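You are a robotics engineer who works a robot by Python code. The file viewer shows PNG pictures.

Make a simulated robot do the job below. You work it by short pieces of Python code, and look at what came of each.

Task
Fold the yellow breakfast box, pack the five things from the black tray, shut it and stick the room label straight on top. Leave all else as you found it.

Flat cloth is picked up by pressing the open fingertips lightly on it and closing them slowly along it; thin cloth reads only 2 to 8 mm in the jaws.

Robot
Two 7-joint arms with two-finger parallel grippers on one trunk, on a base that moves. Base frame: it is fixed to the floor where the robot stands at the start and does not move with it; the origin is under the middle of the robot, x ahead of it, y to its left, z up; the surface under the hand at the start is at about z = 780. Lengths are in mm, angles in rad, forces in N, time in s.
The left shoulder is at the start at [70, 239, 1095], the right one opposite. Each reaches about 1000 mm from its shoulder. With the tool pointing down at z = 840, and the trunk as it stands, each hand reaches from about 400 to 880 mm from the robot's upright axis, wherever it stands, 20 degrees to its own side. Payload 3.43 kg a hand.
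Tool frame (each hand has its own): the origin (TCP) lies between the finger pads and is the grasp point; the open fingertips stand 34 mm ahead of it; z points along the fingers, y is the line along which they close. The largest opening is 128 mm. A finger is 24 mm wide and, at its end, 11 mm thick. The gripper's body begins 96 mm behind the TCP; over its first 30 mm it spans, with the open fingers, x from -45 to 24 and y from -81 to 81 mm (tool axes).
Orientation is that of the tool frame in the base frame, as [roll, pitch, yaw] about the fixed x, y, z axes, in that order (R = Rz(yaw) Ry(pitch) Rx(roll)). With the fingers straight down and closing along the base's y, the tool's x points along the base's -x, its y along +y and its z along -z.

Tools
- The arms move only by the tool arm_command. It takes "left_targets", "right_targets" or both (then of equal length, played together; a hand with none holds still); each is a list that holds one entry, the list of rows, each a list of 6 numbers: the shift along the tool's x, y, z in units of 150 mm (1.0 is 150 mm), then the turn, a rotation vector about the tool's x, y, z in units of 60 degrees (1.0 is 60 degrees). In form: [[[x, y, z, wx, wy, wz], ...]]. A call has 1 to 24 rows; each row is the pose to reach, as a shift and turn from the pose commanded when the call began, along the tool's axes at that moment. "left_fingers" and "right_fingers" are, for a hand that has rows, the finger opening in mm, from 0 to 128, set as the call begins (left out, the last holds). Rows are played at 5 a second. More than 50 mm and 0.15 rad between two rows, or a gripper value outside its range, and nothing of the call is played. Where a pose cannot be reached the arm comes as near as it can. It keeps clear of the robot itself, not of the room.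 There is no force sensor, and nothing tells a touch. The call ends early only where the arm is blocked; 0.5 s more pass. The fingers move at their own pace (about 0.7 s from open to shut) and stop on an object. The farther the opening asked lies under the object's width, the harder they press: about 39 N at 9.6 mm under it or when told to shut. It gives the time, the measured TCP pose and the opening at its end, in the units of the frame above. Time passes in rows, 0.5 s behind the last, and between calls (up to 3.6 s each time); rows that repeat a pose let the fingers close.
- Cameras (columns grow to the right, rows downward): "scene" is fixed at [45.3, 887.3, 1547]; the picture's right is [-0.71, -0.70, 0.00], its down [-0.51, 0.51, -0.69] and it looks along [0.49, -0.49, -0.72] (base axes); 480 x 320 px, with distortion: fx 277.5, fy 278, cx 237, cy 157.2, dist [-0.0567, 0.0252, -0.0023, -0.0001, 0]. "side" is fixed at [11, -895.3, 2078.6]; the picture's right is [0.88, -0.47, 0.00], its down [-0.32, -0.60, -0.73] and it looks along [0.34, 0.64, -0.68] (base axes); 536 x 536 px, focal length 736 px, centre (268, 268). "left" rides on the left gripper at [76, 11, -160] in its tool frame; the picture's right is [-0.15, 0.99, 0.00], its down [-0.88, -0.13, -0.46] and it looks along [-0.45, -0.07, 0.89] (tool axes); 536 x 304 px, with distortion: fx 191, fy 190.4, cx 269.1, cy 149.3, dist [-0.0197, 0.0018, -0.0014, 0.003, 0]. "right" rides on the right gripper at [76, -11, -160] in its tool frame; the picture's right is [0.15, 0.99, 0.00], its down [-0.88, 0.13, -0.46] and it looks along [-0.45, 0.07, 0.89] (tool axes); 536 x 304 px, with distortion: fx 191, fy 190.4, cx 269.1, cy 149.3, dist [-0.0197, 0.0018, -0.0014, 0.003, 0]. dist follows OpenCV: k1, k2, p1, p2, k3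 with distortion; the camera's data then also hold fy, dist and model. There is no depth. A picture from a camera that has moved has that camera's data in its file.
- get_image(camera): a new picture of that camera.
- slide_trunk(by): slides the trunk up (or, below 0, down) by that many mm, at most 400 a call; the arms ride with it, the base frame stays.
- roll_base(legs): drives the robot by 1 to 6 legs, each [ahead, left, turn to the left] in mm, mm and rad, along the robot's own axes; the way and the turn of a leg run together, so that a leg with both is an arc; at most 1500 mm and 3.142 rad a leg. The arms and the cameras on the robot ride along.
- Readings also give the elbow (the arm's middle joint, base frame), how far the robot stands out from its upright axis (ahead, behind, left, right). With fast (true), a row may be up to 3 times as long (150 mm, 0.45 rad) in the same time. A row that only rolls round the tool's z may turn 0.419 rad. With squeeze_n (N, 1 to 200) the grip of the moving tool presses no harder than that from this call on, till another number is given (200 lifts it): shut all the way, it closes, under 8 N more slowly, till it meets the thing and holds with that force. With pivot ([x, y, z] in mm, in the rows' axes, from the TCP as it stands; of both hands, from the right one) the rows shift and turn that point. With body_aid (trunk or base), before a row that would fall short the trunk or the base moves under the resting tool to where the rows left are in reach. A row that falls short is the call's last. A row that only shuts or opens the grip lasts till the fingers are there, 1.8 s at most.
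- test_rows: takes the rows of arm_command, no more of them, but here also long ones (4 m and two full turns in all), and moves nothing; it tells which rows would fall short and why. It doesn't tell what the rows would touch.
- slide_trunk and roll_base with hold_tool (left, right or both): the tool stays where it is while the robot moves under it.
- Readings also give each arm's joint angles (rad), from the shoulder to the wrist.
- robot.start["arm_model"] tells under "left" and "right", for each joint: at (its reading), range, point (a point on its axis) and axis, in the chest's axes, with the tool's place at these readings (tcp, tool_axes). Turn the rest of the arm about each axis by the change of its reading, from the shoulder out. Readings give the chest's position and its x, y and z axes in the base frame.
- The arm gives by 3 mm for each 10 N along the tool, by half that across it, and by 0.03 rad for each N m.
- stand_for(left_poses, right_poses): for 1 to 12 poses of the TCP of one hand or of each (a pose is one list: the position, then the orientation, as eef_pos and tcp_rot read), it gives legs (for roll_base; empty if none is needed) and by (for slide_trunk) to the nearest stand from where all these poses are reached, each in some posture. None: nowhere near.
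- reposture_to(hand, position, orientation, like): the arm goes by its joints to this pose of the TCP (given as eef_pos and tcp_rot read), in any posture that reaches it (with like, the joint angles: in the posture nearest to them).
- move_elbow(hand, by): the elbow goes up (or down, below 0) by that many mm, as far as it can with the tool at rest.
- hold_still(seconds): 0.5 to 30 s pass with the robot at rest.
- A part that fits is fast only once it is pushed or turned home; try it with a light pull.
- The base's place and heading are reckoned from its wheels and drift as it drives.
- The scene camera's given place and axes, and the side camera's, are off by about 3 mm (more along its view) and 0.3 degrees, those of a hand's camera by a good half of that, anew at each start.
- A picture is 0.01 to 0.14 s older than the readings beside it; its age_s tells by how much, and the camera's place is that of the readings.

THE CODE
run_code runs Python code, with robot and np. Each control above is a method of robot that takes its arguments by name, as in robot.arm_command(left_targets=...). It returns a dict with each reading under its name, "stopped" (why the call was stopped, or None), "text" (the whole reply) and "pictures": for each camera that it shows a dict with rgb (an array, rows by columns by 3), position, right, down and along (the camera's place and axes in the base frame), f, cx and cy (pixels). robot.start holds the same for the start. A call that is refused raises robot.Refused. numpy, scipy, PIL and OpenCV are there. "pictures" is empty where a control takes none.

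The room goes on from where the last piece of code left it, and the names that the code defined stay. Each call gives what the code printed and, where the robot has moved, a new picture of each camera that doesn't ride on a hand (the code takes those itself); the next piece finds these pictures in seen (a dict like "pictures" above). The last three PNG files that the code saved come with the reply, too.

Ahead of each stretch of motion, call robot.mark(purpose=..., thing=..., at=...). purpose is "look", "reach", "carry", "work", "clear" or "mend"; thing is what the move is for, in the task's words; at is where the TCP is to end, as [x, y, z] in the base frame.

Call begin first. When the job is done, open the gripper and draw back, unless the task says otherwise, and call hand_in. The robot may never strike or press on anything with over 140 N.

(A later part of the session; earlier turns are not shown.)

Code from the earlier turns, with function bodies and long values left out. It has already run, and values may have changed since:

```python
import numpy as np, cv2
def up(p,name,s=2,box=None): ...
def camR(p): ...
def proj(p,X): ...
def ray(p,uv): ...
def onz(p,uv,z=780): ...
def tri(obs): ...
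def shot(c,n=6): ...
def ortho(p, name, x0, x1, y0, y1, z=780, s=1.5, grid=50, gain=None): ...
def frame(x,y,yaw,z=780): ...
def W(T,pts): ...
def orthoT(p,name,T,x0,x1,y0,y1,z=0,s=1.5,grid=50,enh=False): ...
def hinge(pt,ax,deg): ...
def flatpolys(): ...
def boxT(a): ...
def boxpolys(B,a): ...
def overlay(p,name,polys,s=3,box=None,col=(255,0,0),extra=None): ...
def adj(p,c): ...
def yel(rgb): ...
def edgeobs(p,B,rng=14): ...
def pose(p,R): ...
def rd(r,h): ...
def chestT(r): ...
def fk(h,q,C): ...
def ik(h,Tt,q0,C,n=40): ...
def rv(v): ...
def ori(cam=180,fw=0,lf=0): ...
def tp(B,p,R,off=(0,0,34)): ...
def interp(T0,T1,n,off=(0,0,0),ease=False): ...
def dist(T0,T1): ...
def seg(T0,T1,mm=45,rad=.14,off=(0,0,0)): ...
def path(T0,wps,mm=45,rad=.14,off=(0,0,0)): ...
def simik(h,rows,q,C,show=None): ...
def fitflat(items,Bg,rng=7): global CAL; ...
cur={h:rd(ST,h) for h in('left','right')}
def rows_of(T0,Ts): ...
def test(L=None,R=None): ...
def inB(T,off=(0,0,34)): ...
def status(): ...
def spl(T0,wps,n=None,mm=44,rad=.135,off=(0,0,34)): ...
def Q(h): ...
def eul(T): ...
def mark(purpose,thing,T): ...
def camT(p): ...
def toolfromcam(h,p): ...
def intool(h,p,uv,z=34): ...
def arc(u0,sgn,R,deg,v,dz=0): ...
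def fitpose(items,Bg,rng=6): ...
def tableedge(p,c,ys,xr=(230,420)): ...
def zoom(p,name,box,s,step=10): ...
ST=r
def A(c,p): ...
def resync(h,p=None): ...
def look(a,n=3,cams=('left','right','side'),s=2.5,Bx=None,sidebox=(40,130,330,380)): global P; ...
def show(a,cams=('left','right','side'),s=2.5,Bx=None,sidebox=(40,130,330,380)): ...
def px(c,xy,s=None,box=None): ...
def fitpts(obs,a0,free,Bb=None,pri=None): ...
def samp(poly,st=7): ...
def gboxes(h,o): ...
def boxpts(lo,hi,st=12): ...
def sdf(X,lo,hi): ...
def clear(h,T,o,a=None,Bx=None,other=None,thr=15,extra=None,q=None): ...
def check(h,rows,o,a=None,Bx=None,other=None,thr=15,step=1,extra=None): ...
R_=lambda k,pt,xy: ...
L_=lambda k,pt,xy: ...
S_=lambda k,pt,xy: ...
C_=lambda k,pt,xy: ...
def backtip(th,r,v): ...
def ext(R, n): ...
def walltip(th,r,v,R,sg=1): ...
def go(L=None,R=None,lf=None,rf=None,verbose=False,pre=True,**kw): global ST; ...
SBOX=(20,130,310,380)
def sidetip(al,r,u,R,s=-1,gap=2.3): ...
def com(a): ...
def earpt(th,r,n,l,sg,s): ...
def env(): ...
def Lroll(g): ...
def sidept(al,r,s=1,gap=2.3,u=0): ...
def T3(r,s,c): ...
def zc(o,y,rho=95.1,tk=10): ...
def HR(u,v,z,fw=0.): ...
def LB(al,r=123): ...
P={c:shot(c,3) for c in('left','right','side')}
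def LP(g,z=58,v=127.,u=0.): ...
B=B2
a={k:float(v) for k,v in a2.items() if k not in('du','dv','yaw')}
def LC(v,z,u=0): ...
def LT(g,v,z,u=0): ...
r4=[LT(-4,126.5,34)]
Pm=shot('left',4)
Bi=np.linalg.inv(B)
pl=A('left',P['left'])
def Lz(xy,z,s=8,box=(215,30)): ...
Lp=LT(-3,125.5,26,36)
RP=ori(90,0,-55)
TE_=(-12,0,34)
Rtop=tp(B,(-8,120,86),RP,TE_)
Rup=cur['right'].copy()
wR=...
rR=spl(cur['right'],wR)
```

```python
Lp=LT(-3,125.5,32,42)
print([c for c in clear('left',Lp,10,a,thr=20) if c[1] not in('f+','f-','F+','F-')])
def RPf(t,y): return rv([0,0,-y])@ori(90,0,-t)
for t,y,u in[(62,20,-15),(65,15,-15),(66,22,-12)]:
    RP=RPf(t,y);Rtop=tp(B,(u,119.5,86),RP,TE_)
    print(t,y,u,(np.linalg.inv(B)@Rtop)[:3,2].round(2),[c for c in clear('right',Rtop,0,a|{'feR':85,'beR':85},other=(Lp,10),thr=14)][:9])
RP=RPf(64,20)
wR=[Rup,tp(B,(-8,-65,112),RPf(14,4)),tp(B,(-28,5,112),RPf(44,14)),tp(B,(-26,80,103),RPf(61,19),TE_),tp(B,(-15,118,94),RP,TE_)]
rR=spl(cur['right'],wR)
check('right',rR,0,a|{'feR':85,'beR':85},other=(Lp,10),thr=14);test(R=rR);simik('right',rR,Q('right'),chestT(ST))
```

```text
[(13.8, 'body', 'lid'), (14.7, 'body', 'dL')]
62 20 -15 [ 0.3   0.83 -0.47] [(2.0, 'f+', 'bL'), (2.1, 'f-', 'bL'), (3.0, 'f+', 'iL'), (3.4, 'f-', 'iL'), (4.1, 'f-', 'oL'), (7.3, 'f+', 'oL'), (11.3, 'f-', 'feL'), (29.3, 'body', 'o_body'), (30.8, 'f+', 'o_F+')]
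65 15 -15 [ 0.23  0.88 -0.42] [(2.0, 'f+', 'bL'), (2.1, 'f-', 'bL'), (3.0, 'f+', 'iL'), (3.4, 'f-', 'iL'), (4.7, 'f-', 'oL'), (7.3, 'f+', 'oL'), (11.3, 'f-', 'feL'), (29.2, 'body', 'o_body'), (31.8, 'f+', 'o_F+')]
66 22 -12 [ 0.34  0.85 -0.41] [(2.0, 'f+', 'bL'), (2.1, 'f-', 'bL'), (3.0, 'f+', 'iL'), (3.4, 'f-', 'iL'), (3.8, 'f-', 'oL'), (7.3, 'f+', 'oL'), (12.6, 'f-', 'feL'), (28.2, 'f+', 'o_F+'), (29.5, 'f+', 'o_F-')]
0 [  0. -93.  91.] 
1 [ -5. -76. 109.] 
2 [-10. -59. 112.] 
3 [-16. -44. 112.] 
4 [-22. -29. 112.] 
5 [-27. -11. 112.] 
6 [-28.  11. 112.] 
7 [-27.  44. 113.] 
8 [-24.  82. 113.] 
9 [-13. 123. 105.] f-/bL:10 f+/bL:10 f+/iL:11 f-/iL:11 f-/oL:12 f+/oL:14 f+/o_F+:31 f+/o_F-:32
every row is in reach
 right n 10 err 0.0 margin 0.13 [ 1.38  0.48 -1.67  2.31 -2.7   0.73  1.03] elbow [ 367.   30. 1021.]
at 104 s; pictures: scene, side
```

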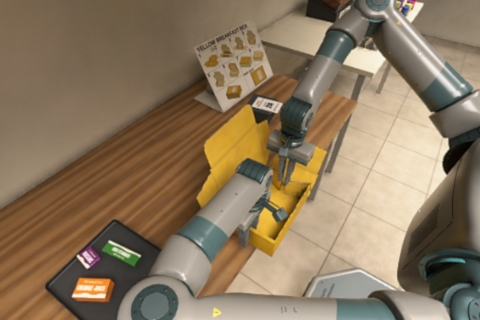

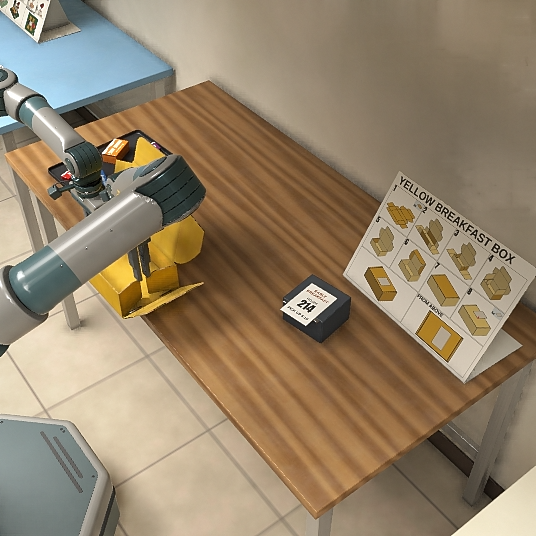

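```python
Lp=LT(-3,125.5,36,42)
mark('mend','yellow breakfast box: left inner wall',Lp)
go(L=spl(cur['left'],[Lp],n=2))
go(L=[Lp],lf=0,squeeze_n=12)
RP=RPf(62,15)
wR=[Rup,tp(B,(-8,-65,112),RPf(14,3)),tp(B,(-28,5,112),RPf(44,11)),tp(B,(-26,80,103),RPf(60,15),TE_),tp(B,(-14,118,94),RP,TE_)]
rR=spl(cur['right'],wR)
mark('work','yellow breakfast box: press left inner wall down',rR[-1])
go(R=rR,L=[Lp]*(len(rR)-2)+[LT(-3,125.5,33,42),LT(-3,125.5,30,42)])
look(a|{'feR':86,'beR':86,'front':88,'back':88},cams=('left','right','side'),sidebox=SBOX)
```

```text
t 105.2 left tip [ 40.4 126.1  35.7] err [-2.6  1.6  0.7] rot [-0.005  0.001 -0.002] op 36.1 [ 1.68  0.63 -1.74  2.03  1.59 -1.48  1.41]
t 105.2 right tip [  0.5 -91.7  63.5] err [-0.3  2.7  9.4] rot [-0.005 -0.003  0.   ] op 11.7 [ 2.12  0.3  -2.19  2.08 -1.28  0.98 -0.07]
t 107.5 left tip [ 40.5 124.1  35.5] err [-2.5 -0.4  0.5] rot [-0.018  0.001 -0.005] op 10.0 [ 1.67  0.63 -1.74  2.04  1.59 -1.48  1.41]
t 107.5 right tip [  0.5 -91.6  63.5] err [-0.3  2.8  9.4] rot [-0.005 -0.003  0.   ] op 11.5 [ 2.12  0.3  -2.19  2.08 -1.28  0.97 -0.07]
t 110.7 left tip [ 41.7 126.   33.8] err [-1.3  1.5  4.8] rot [-0.016 -0.002 -0.004] op 10.2 [ 1.68  0.64 -1.74  2.03  1.59 -1.48  1.4 ]
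t 110.7 right tip [ -9.3 122.5 105.7] err [ 3.2 -0.9  1.1] rot [-0.007  0.004  0.002] op 12.8 [ 1.48  0.48 -1.72  2.27 -2.54  0.6   0.93]
at 111 s; pictures: scene, side, a.png, b.png, c.png
```

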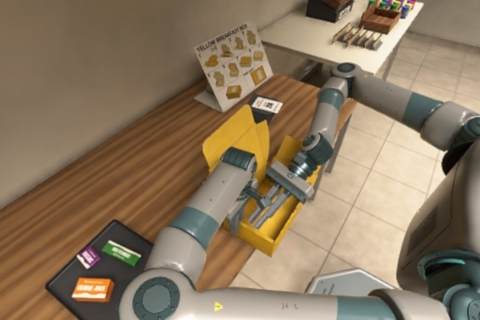

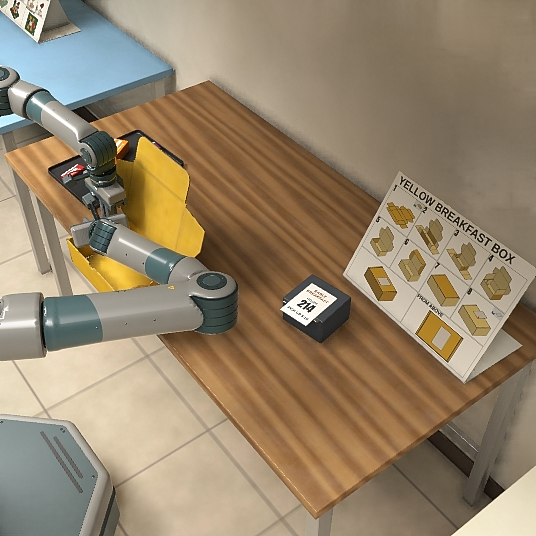

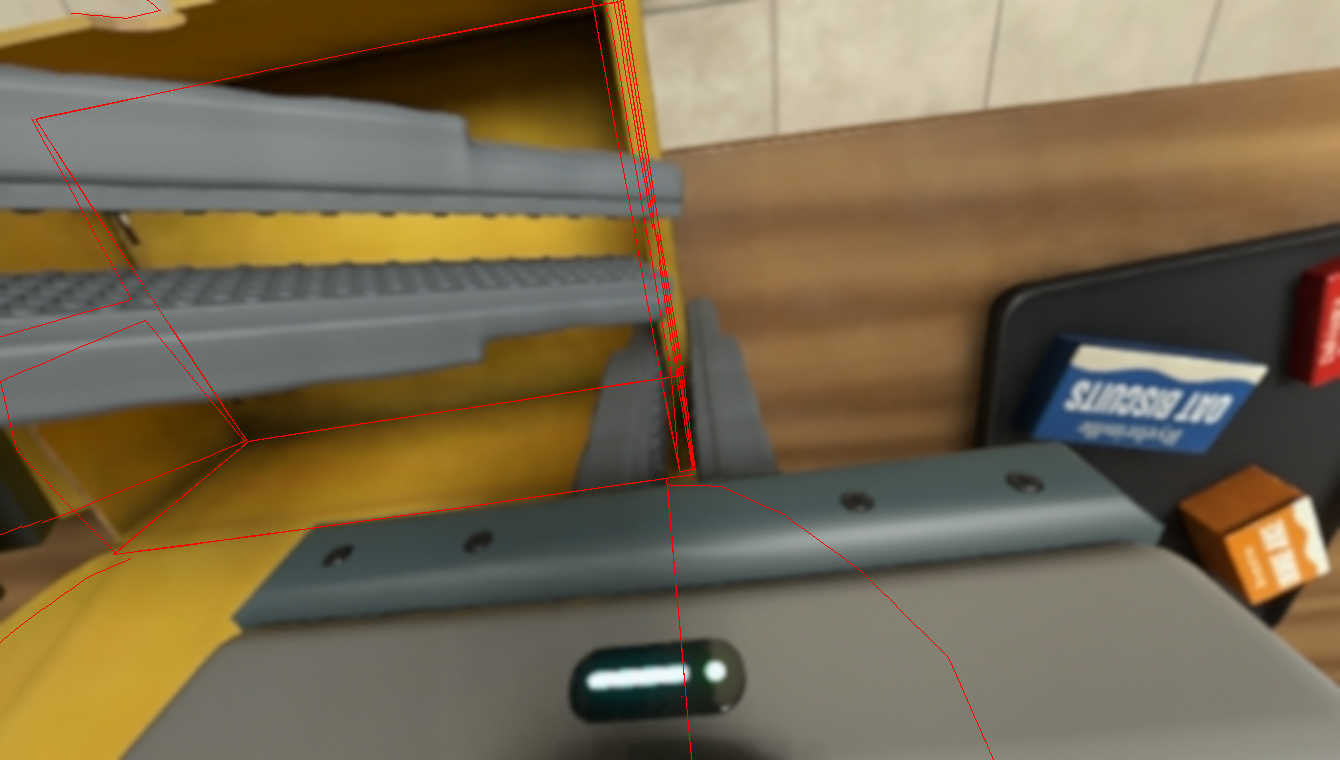

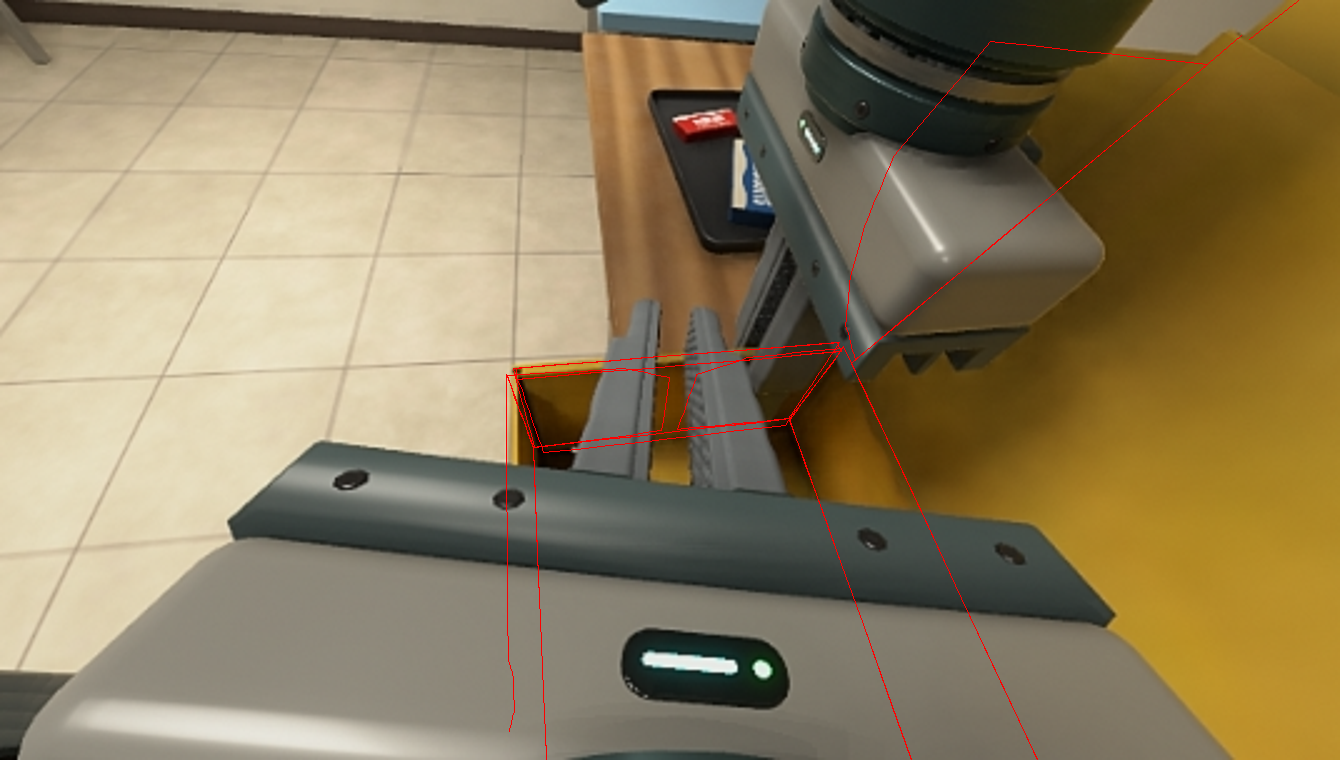

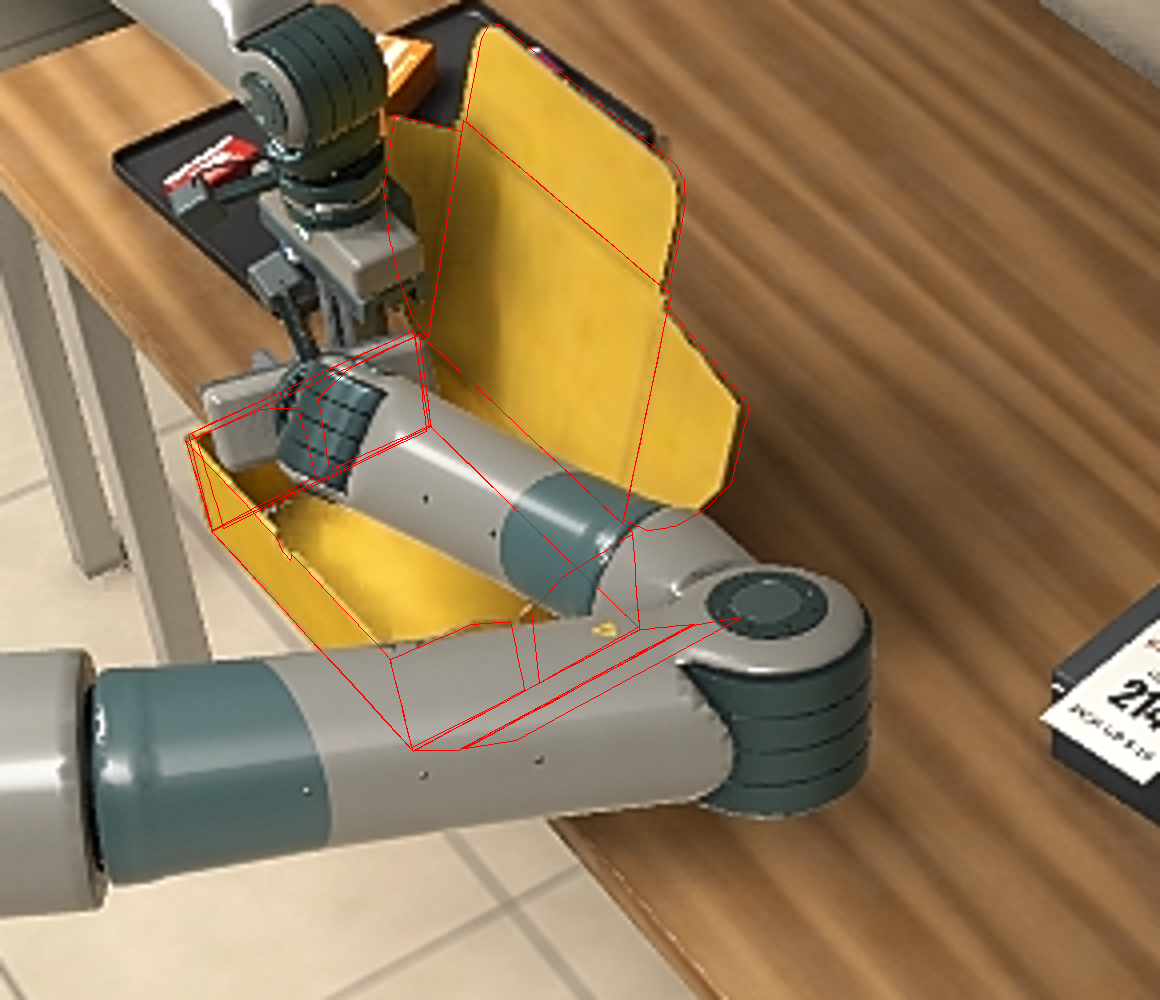

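```python
P['right']=shot('right',8);P['left']=shot('left',4)
im=P['right']['rgb'].astype(float);pr=dict(P['right']);pr['rgb']=np.clip(255*(im/255)**0.55,0,255).astype(np.uint8)
up(pr,'a.png',8,(195,110,355,205))
Tc=toolfromcam('right',P['right']);o=12.8/2
tips=[W(Tc,[[-12,s*o,34],[12,s*o,34],[12,s*(o+11),34],[-12,s*(o+11),34]]) for s in(1,-1)]
overlay(A('left',P['left']),'b.png',[],8,(200,0,330,140),extra=tips)
pl=A('left',P['left'])
for xy in[(608,0),(640,0),(652,235),(678,235)]: print(Lz(xy,85,2.5,(0,0)))
for t in tips: print(W(Bi,t)[[0,3]].round(1).tolist())
```

```text
[-65.  122.8  85. ]
[-63.8 130.4  85. ]
[ -8.6 124.   85. ]
[ -7.4 131.5  85. ]
[[-6.8, 116.3, 95.1], [3.8, 113.5, 95.1]]
[[-19.2, 119.6, 95.2], [-29.9, 122.4, 95.2]]
at 111 s; pictures: a.png, b.png
```

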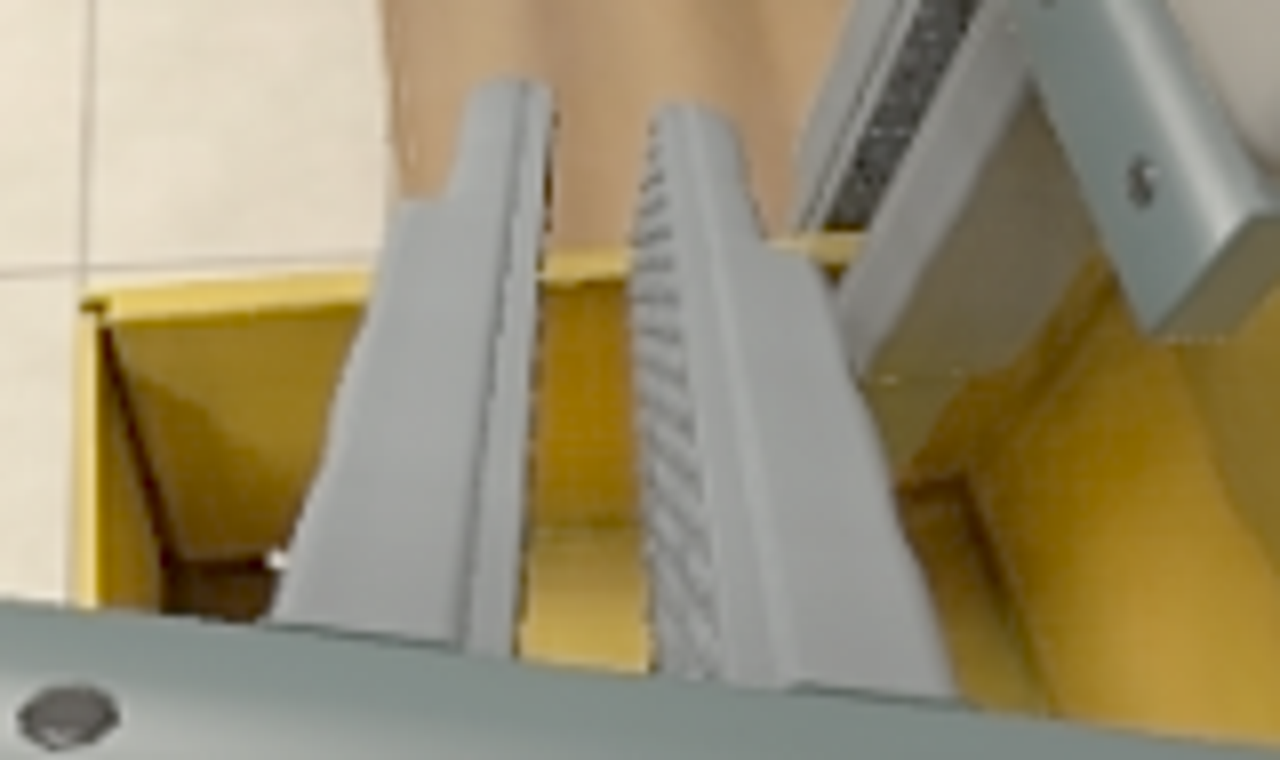

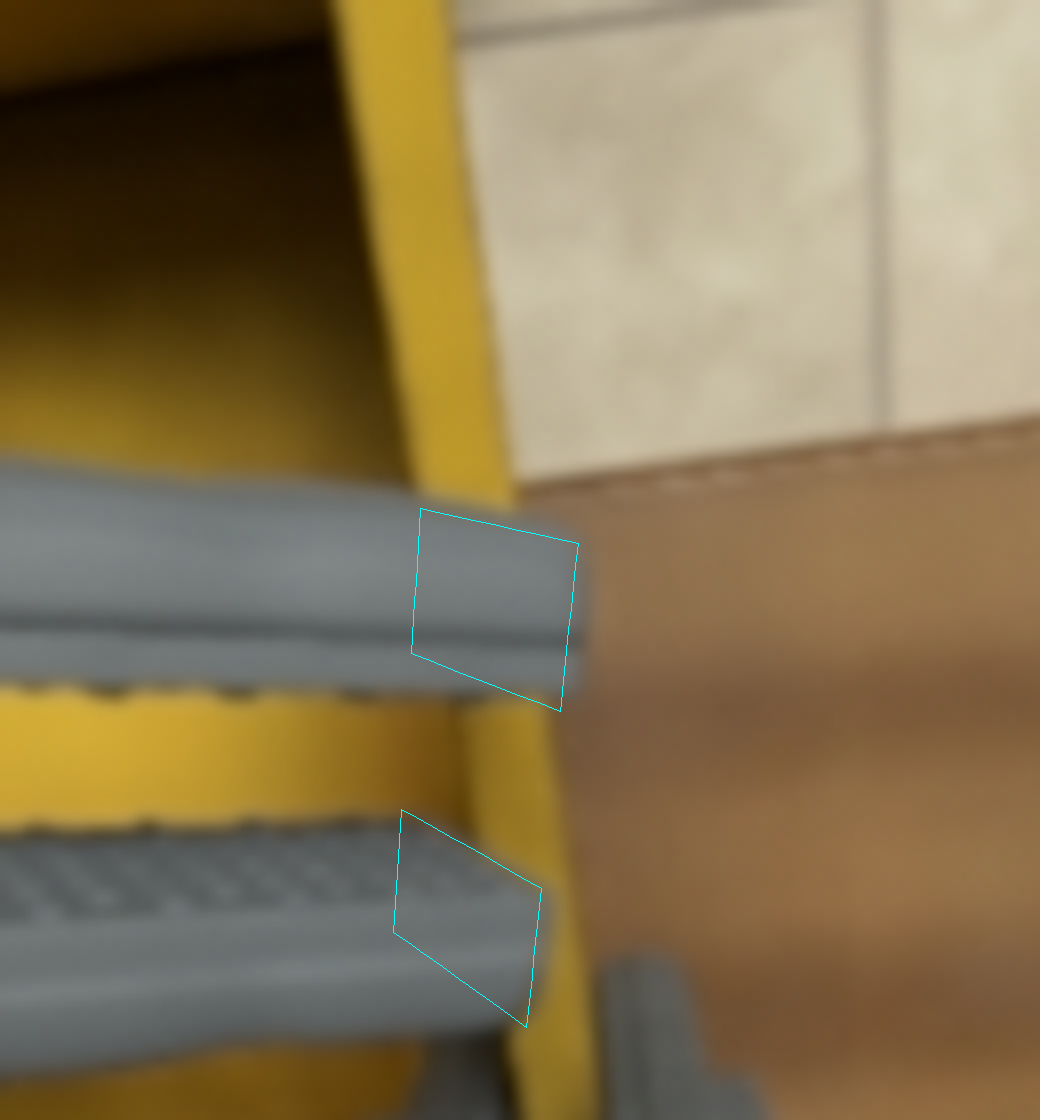

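```python
def shiftB(T,d):
    T=T.copy();T[:3,3]+=B[:3,:3]@np.array(d,float);return T
T0=cur['right']
go(R=[shiftB(T0,(6,5,-5)),shiftB(T0,(6,5,-11)),shiftB(T0,(6,5,-16))])
P['right']=shot('right',8);P['left']=shot('left',4)
print(inB(rd(ST,'right'),TE_).round(1),inB(toolfromcam('right',P['right']),TE_).round(1),inB(cur['right'],TE_).round(1))
im=P['right']['rgb'].astype(float);pr=dict(P['right']);pr['rgb']=np.clip(255*(im/255)**0.55,0,255).astype(np.uint8)
up(pr,'a.png',8,(195,110,355,205));up(P['left'],'b.png',8,(200,0,330,140))
```

```text
t 111.7 left tip [ 41.8 126.   33.5] err [-1.2  1.5  4.5] rot [-0.014 -0.004 -0.006] op 10.3 [ 1.68  0.64 -1.74  2.03  1.59 -1.48  1.4 ]
t 111.7 right tip [ -4.  127.9  93. ] err [ 2.5 -0.5  4.4] rot [-0.005  0.002  0.003] op 12.7 [ 1.45  0.48 -1.72  2.24 -2.56  0.59  0.91]
[ -5.5 122.4  82.4] [ -7. 122.  83.] [ -8. 123.  78.]
at 112 s; pictures: scene, side, a.png, b.png
```

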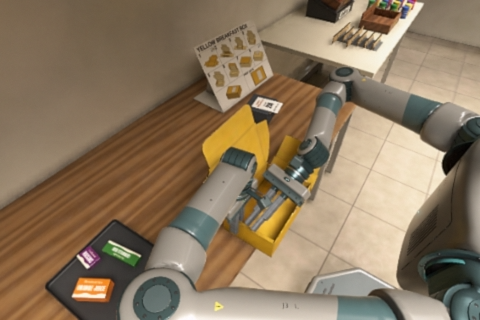

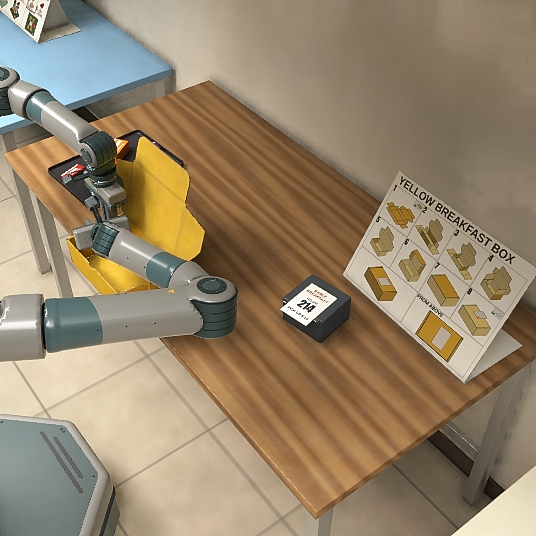

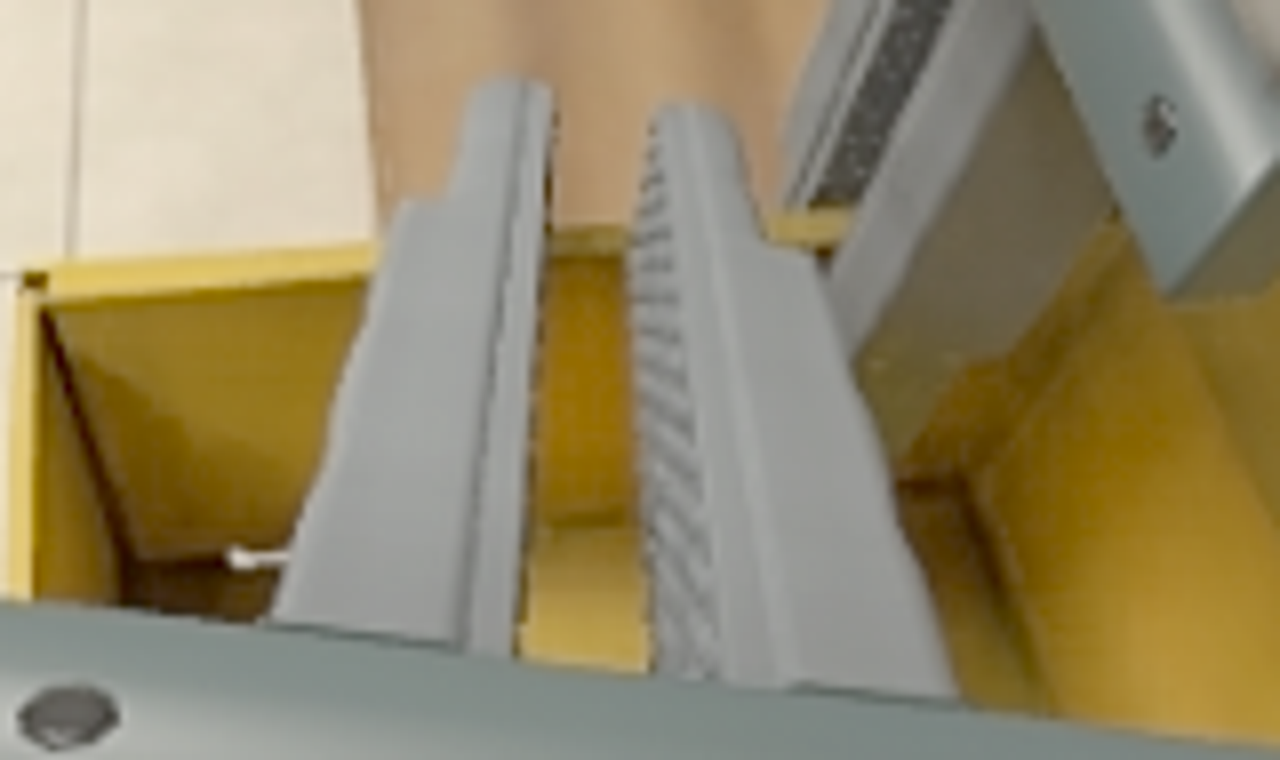

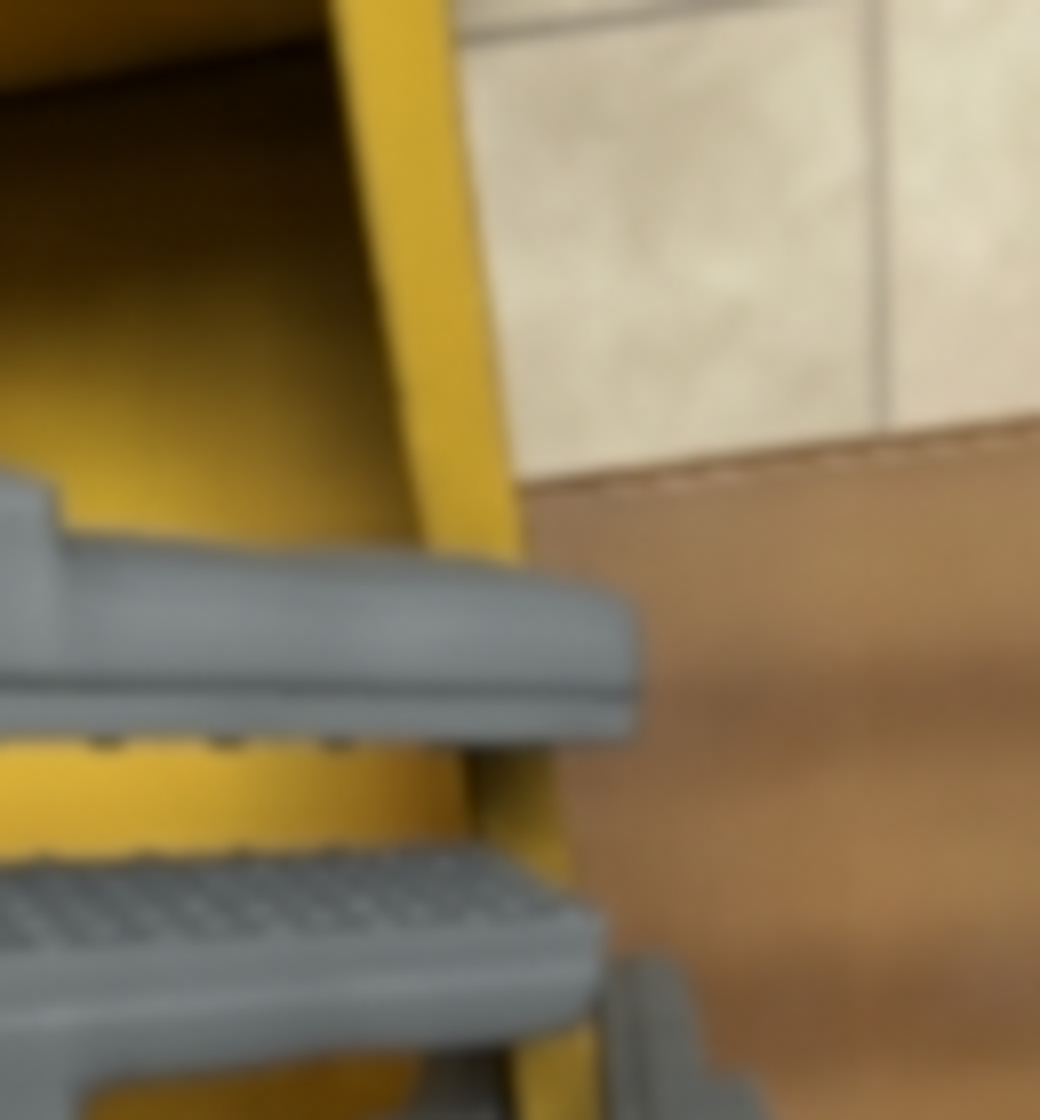

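```python
Pprev=P['right']
go(R=[shiftB(T0,(6,5,-19)),shiftB(T0,(6,5,-21))])
P['right']=shot('right',8);P['left']=shot('left',4)
print(inB(rd(ST,'right'),TE_).round(1),inB(toolfromcam('right',P['right']),TE_).round(1),inB(cur['right'],TE_).round(1))
def gam(p,g=.55):
    q=dict(p);q['rgb']=np.clip(255*(p['rgb']/255.)**g,0,255).astype(np.uint8);return q
up(gam(Pprev),'a.png',16,(195,135,255,195));up(gam(P['right']),'b.png',16,(195,135,255,195));up(P['left'],'c.png',8,(200,0,330,140))
```

```text
t 112.7 left tip [ 41.  124.1  32.9] err [-2.  -0.4  3.9] rot [-0.012 -0.004 -0.006] op 9.9 [ 1.68  0.64 -1.74  2.03  1.59 -1.48  1.4 ]
t 112.7 right tip [ -5.4 128.7  92.6] err [1.1 0.2 9. ] rot [ 0.011 -0.006  0.002] op 12.4 [ 1.4   0.48 -1.68  2.24 -2.56  0.6   0.87]
[ -6.8 123.4  81.9] [ -7.5 122.3  81.7] [ -8. 123.  73.]
at 113 s; pictures: scene, side, a.png, b.png, c.png
```

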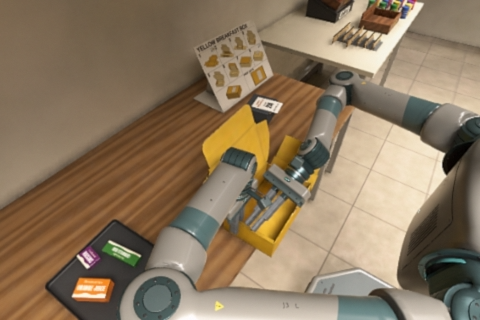

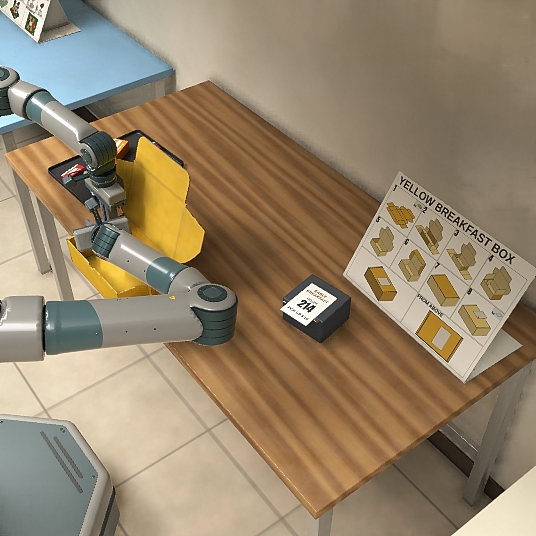

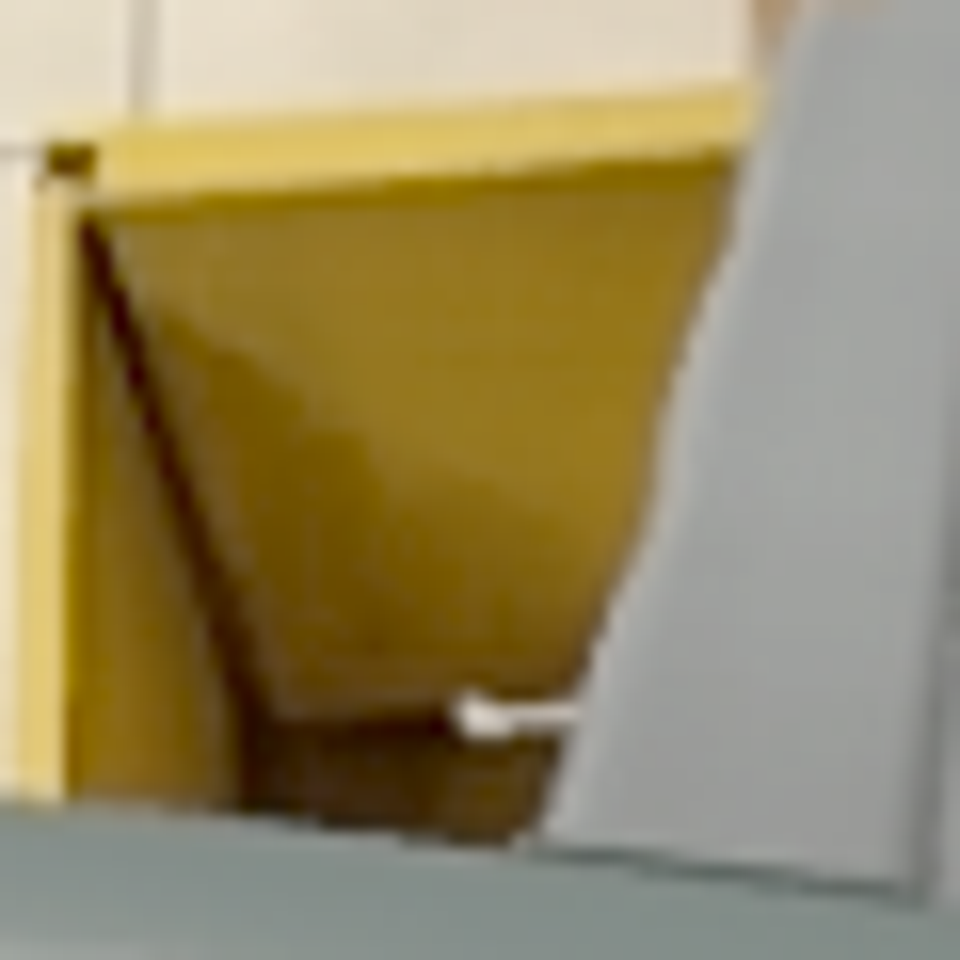

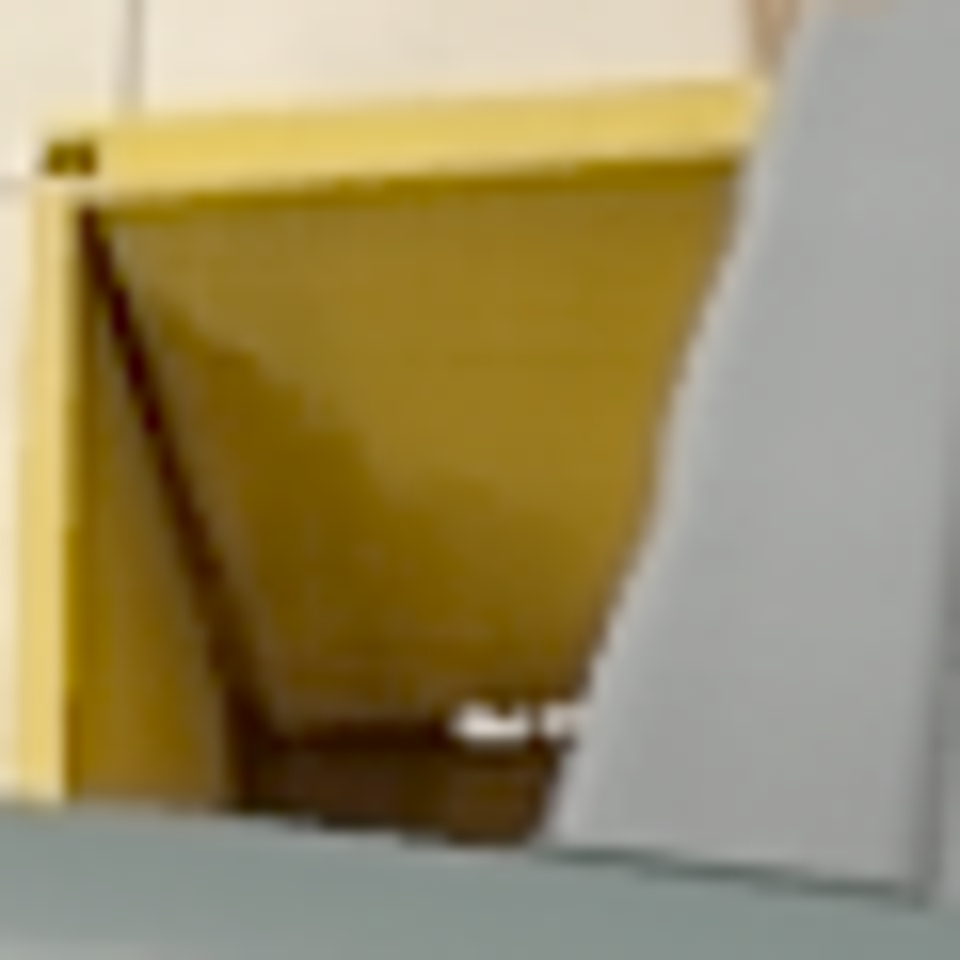

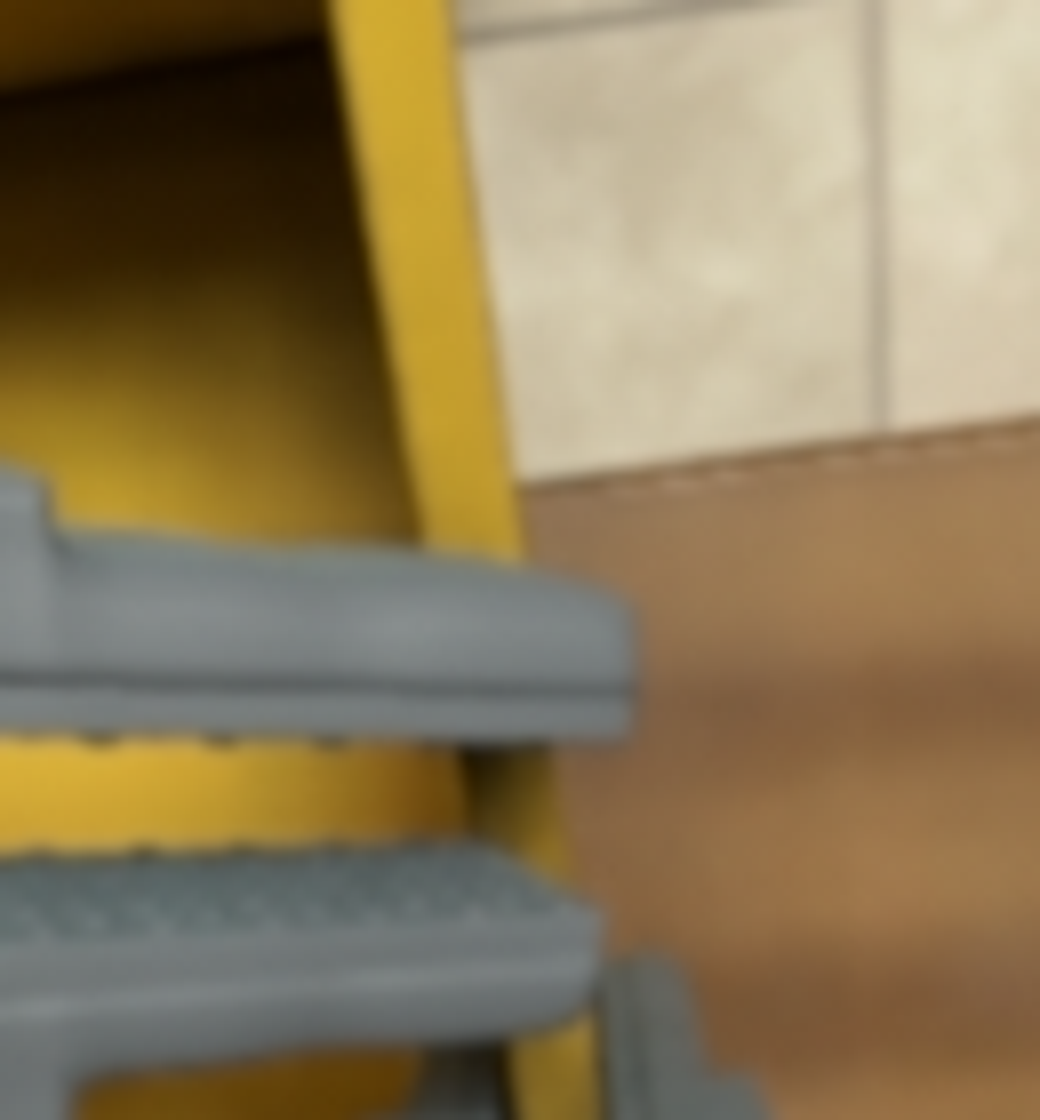

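```python
go(L=[LT(-2,126.5,34,42)],lf=34)
P['right']=shot('right',8);P['left']=shot('left',4)
up(gam(P['right']),'a.png',8,(195,110,355,205));up(gam(P['right']),'b.png',16,(195,135,255,195));up(P['left'],'c.png',8,(200,0,330,140))
```

```text
t 114.2 left tip [ 43.  124.8  31.3] err [ 0.  -0.7 -1.7] rot [ 0.003 -0.    -0.002] op 34.3 [ 1.68  0.64 -1.74  2.03  1.59 -1.48  1.4 ]
t 114.2 right tip [ -4.8 128.8  93. ] err [1.7 0.4 9.4] rot [ 0.013 -0.004  0.004] op 12.5 [ 1.4   0.48 -1.68  2.24 -2.56  0.6   0.87]
at 114 s; pictures: scene, side, a.png, b.png, c.png
```

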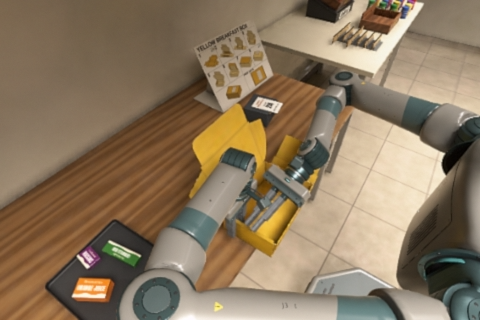

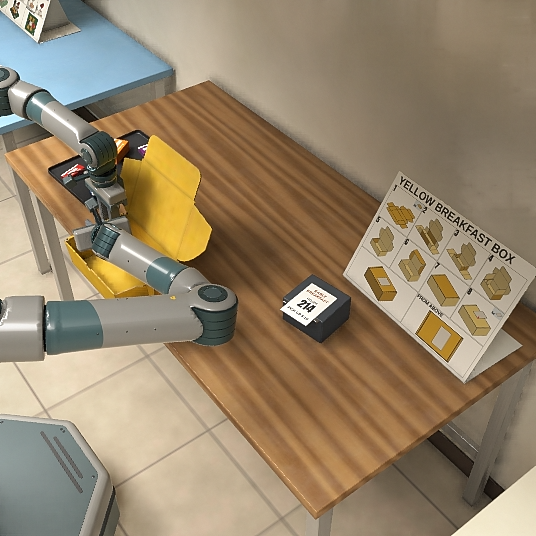

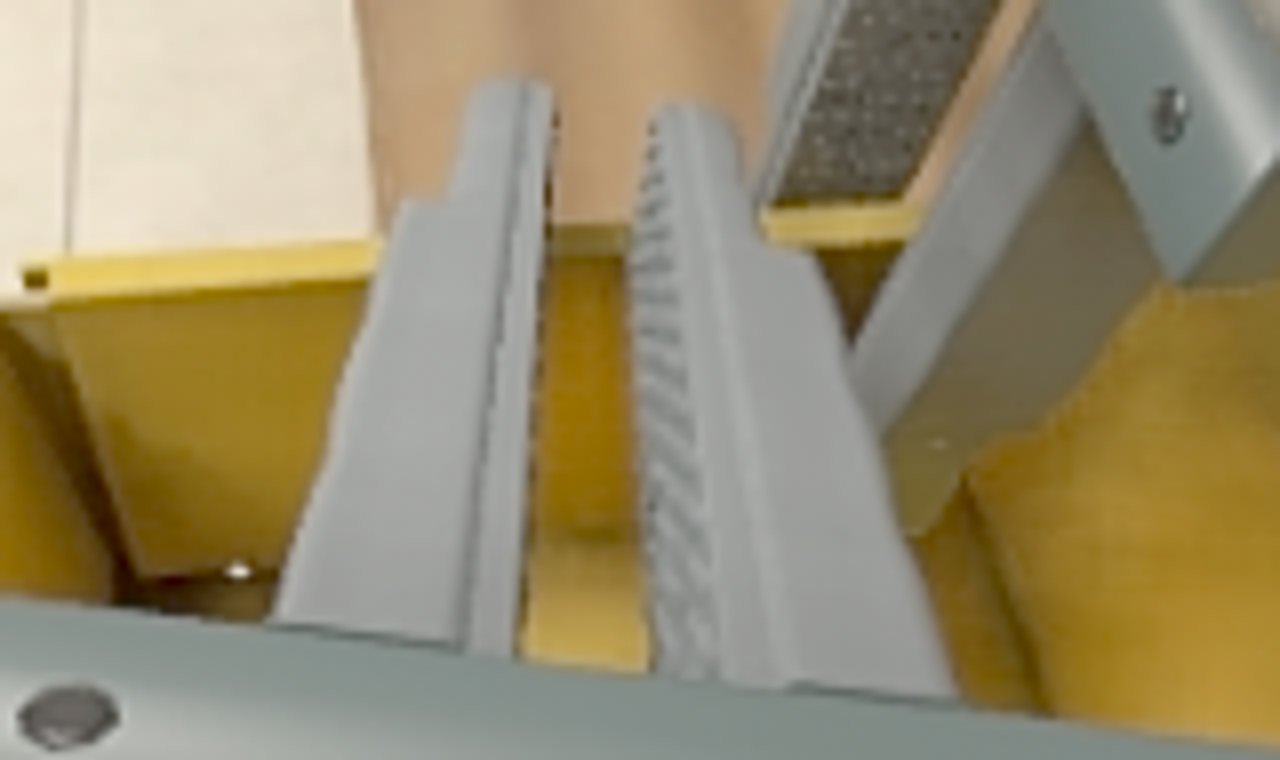

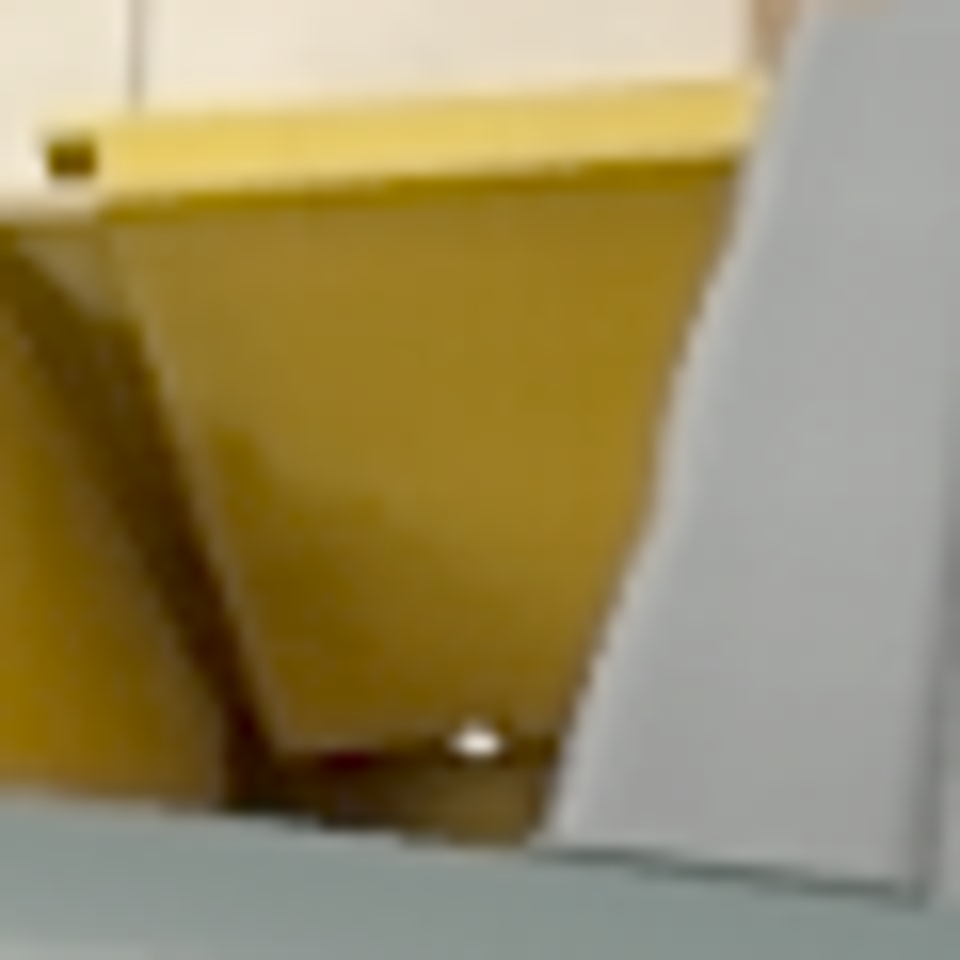

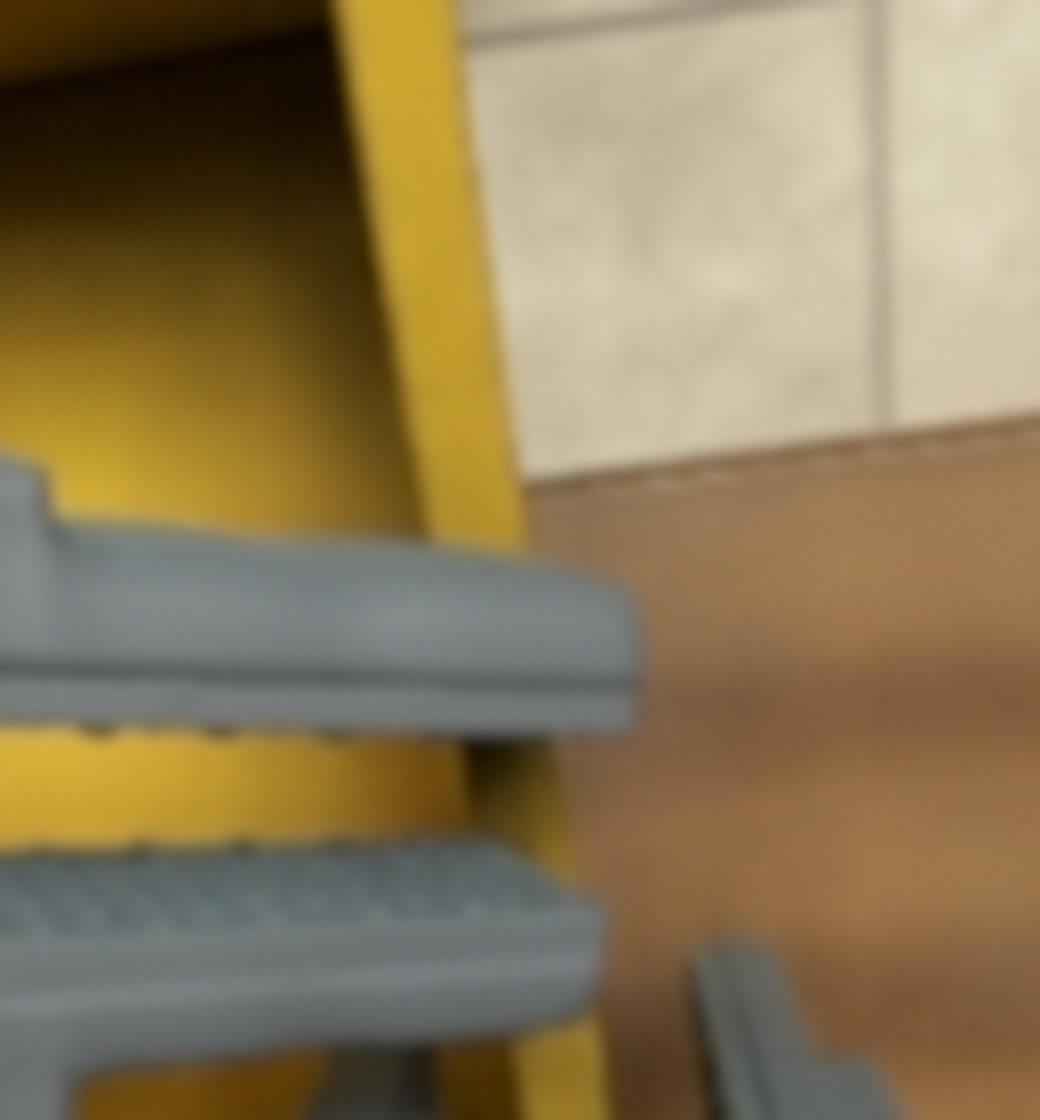

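```python
Tq=shiftB(T0,(2,-8,6))
mark('clear','yellow breakfast box: left inner wall',Tq)
go(R=[shiftB(T0,(6,5,-8)),Tq])
P['right']=shot('right',8);P['left']=shot('left',4);P['side']=shot('side',4);P['scene']=shot('scene',3)
up(gam(P['right']),'a.png',8,(195,110,355,205));
show(a|{'front':83,'back':83,'feR':84,'beR':84},cams=('scene','left','side'),sidebox=SBOX)
up(gam(P['right']),'a.png',8,(195,110,355,205));
```

```text
t 115.2 left tip [ 42.3 127.9  31.4] err [-0.7  2.4 -1.6] rot [ 0.003 -0.    -0.002] op 34.3 [ 1.68  0.64 -1.74  2.03  1.59 -1.48  1.4 ]
t 115.2 right tip [ -9.4 116.7 111.3] err [1.2 1.3 0.7] rot [-0.006  0.005  0.003] op 12.6 [ 1.46  0.51 -1.67  2.28 -2.48  0.62  0.86]
at 115 s; pictures: scene, side, b.png, c.png, a.png
```

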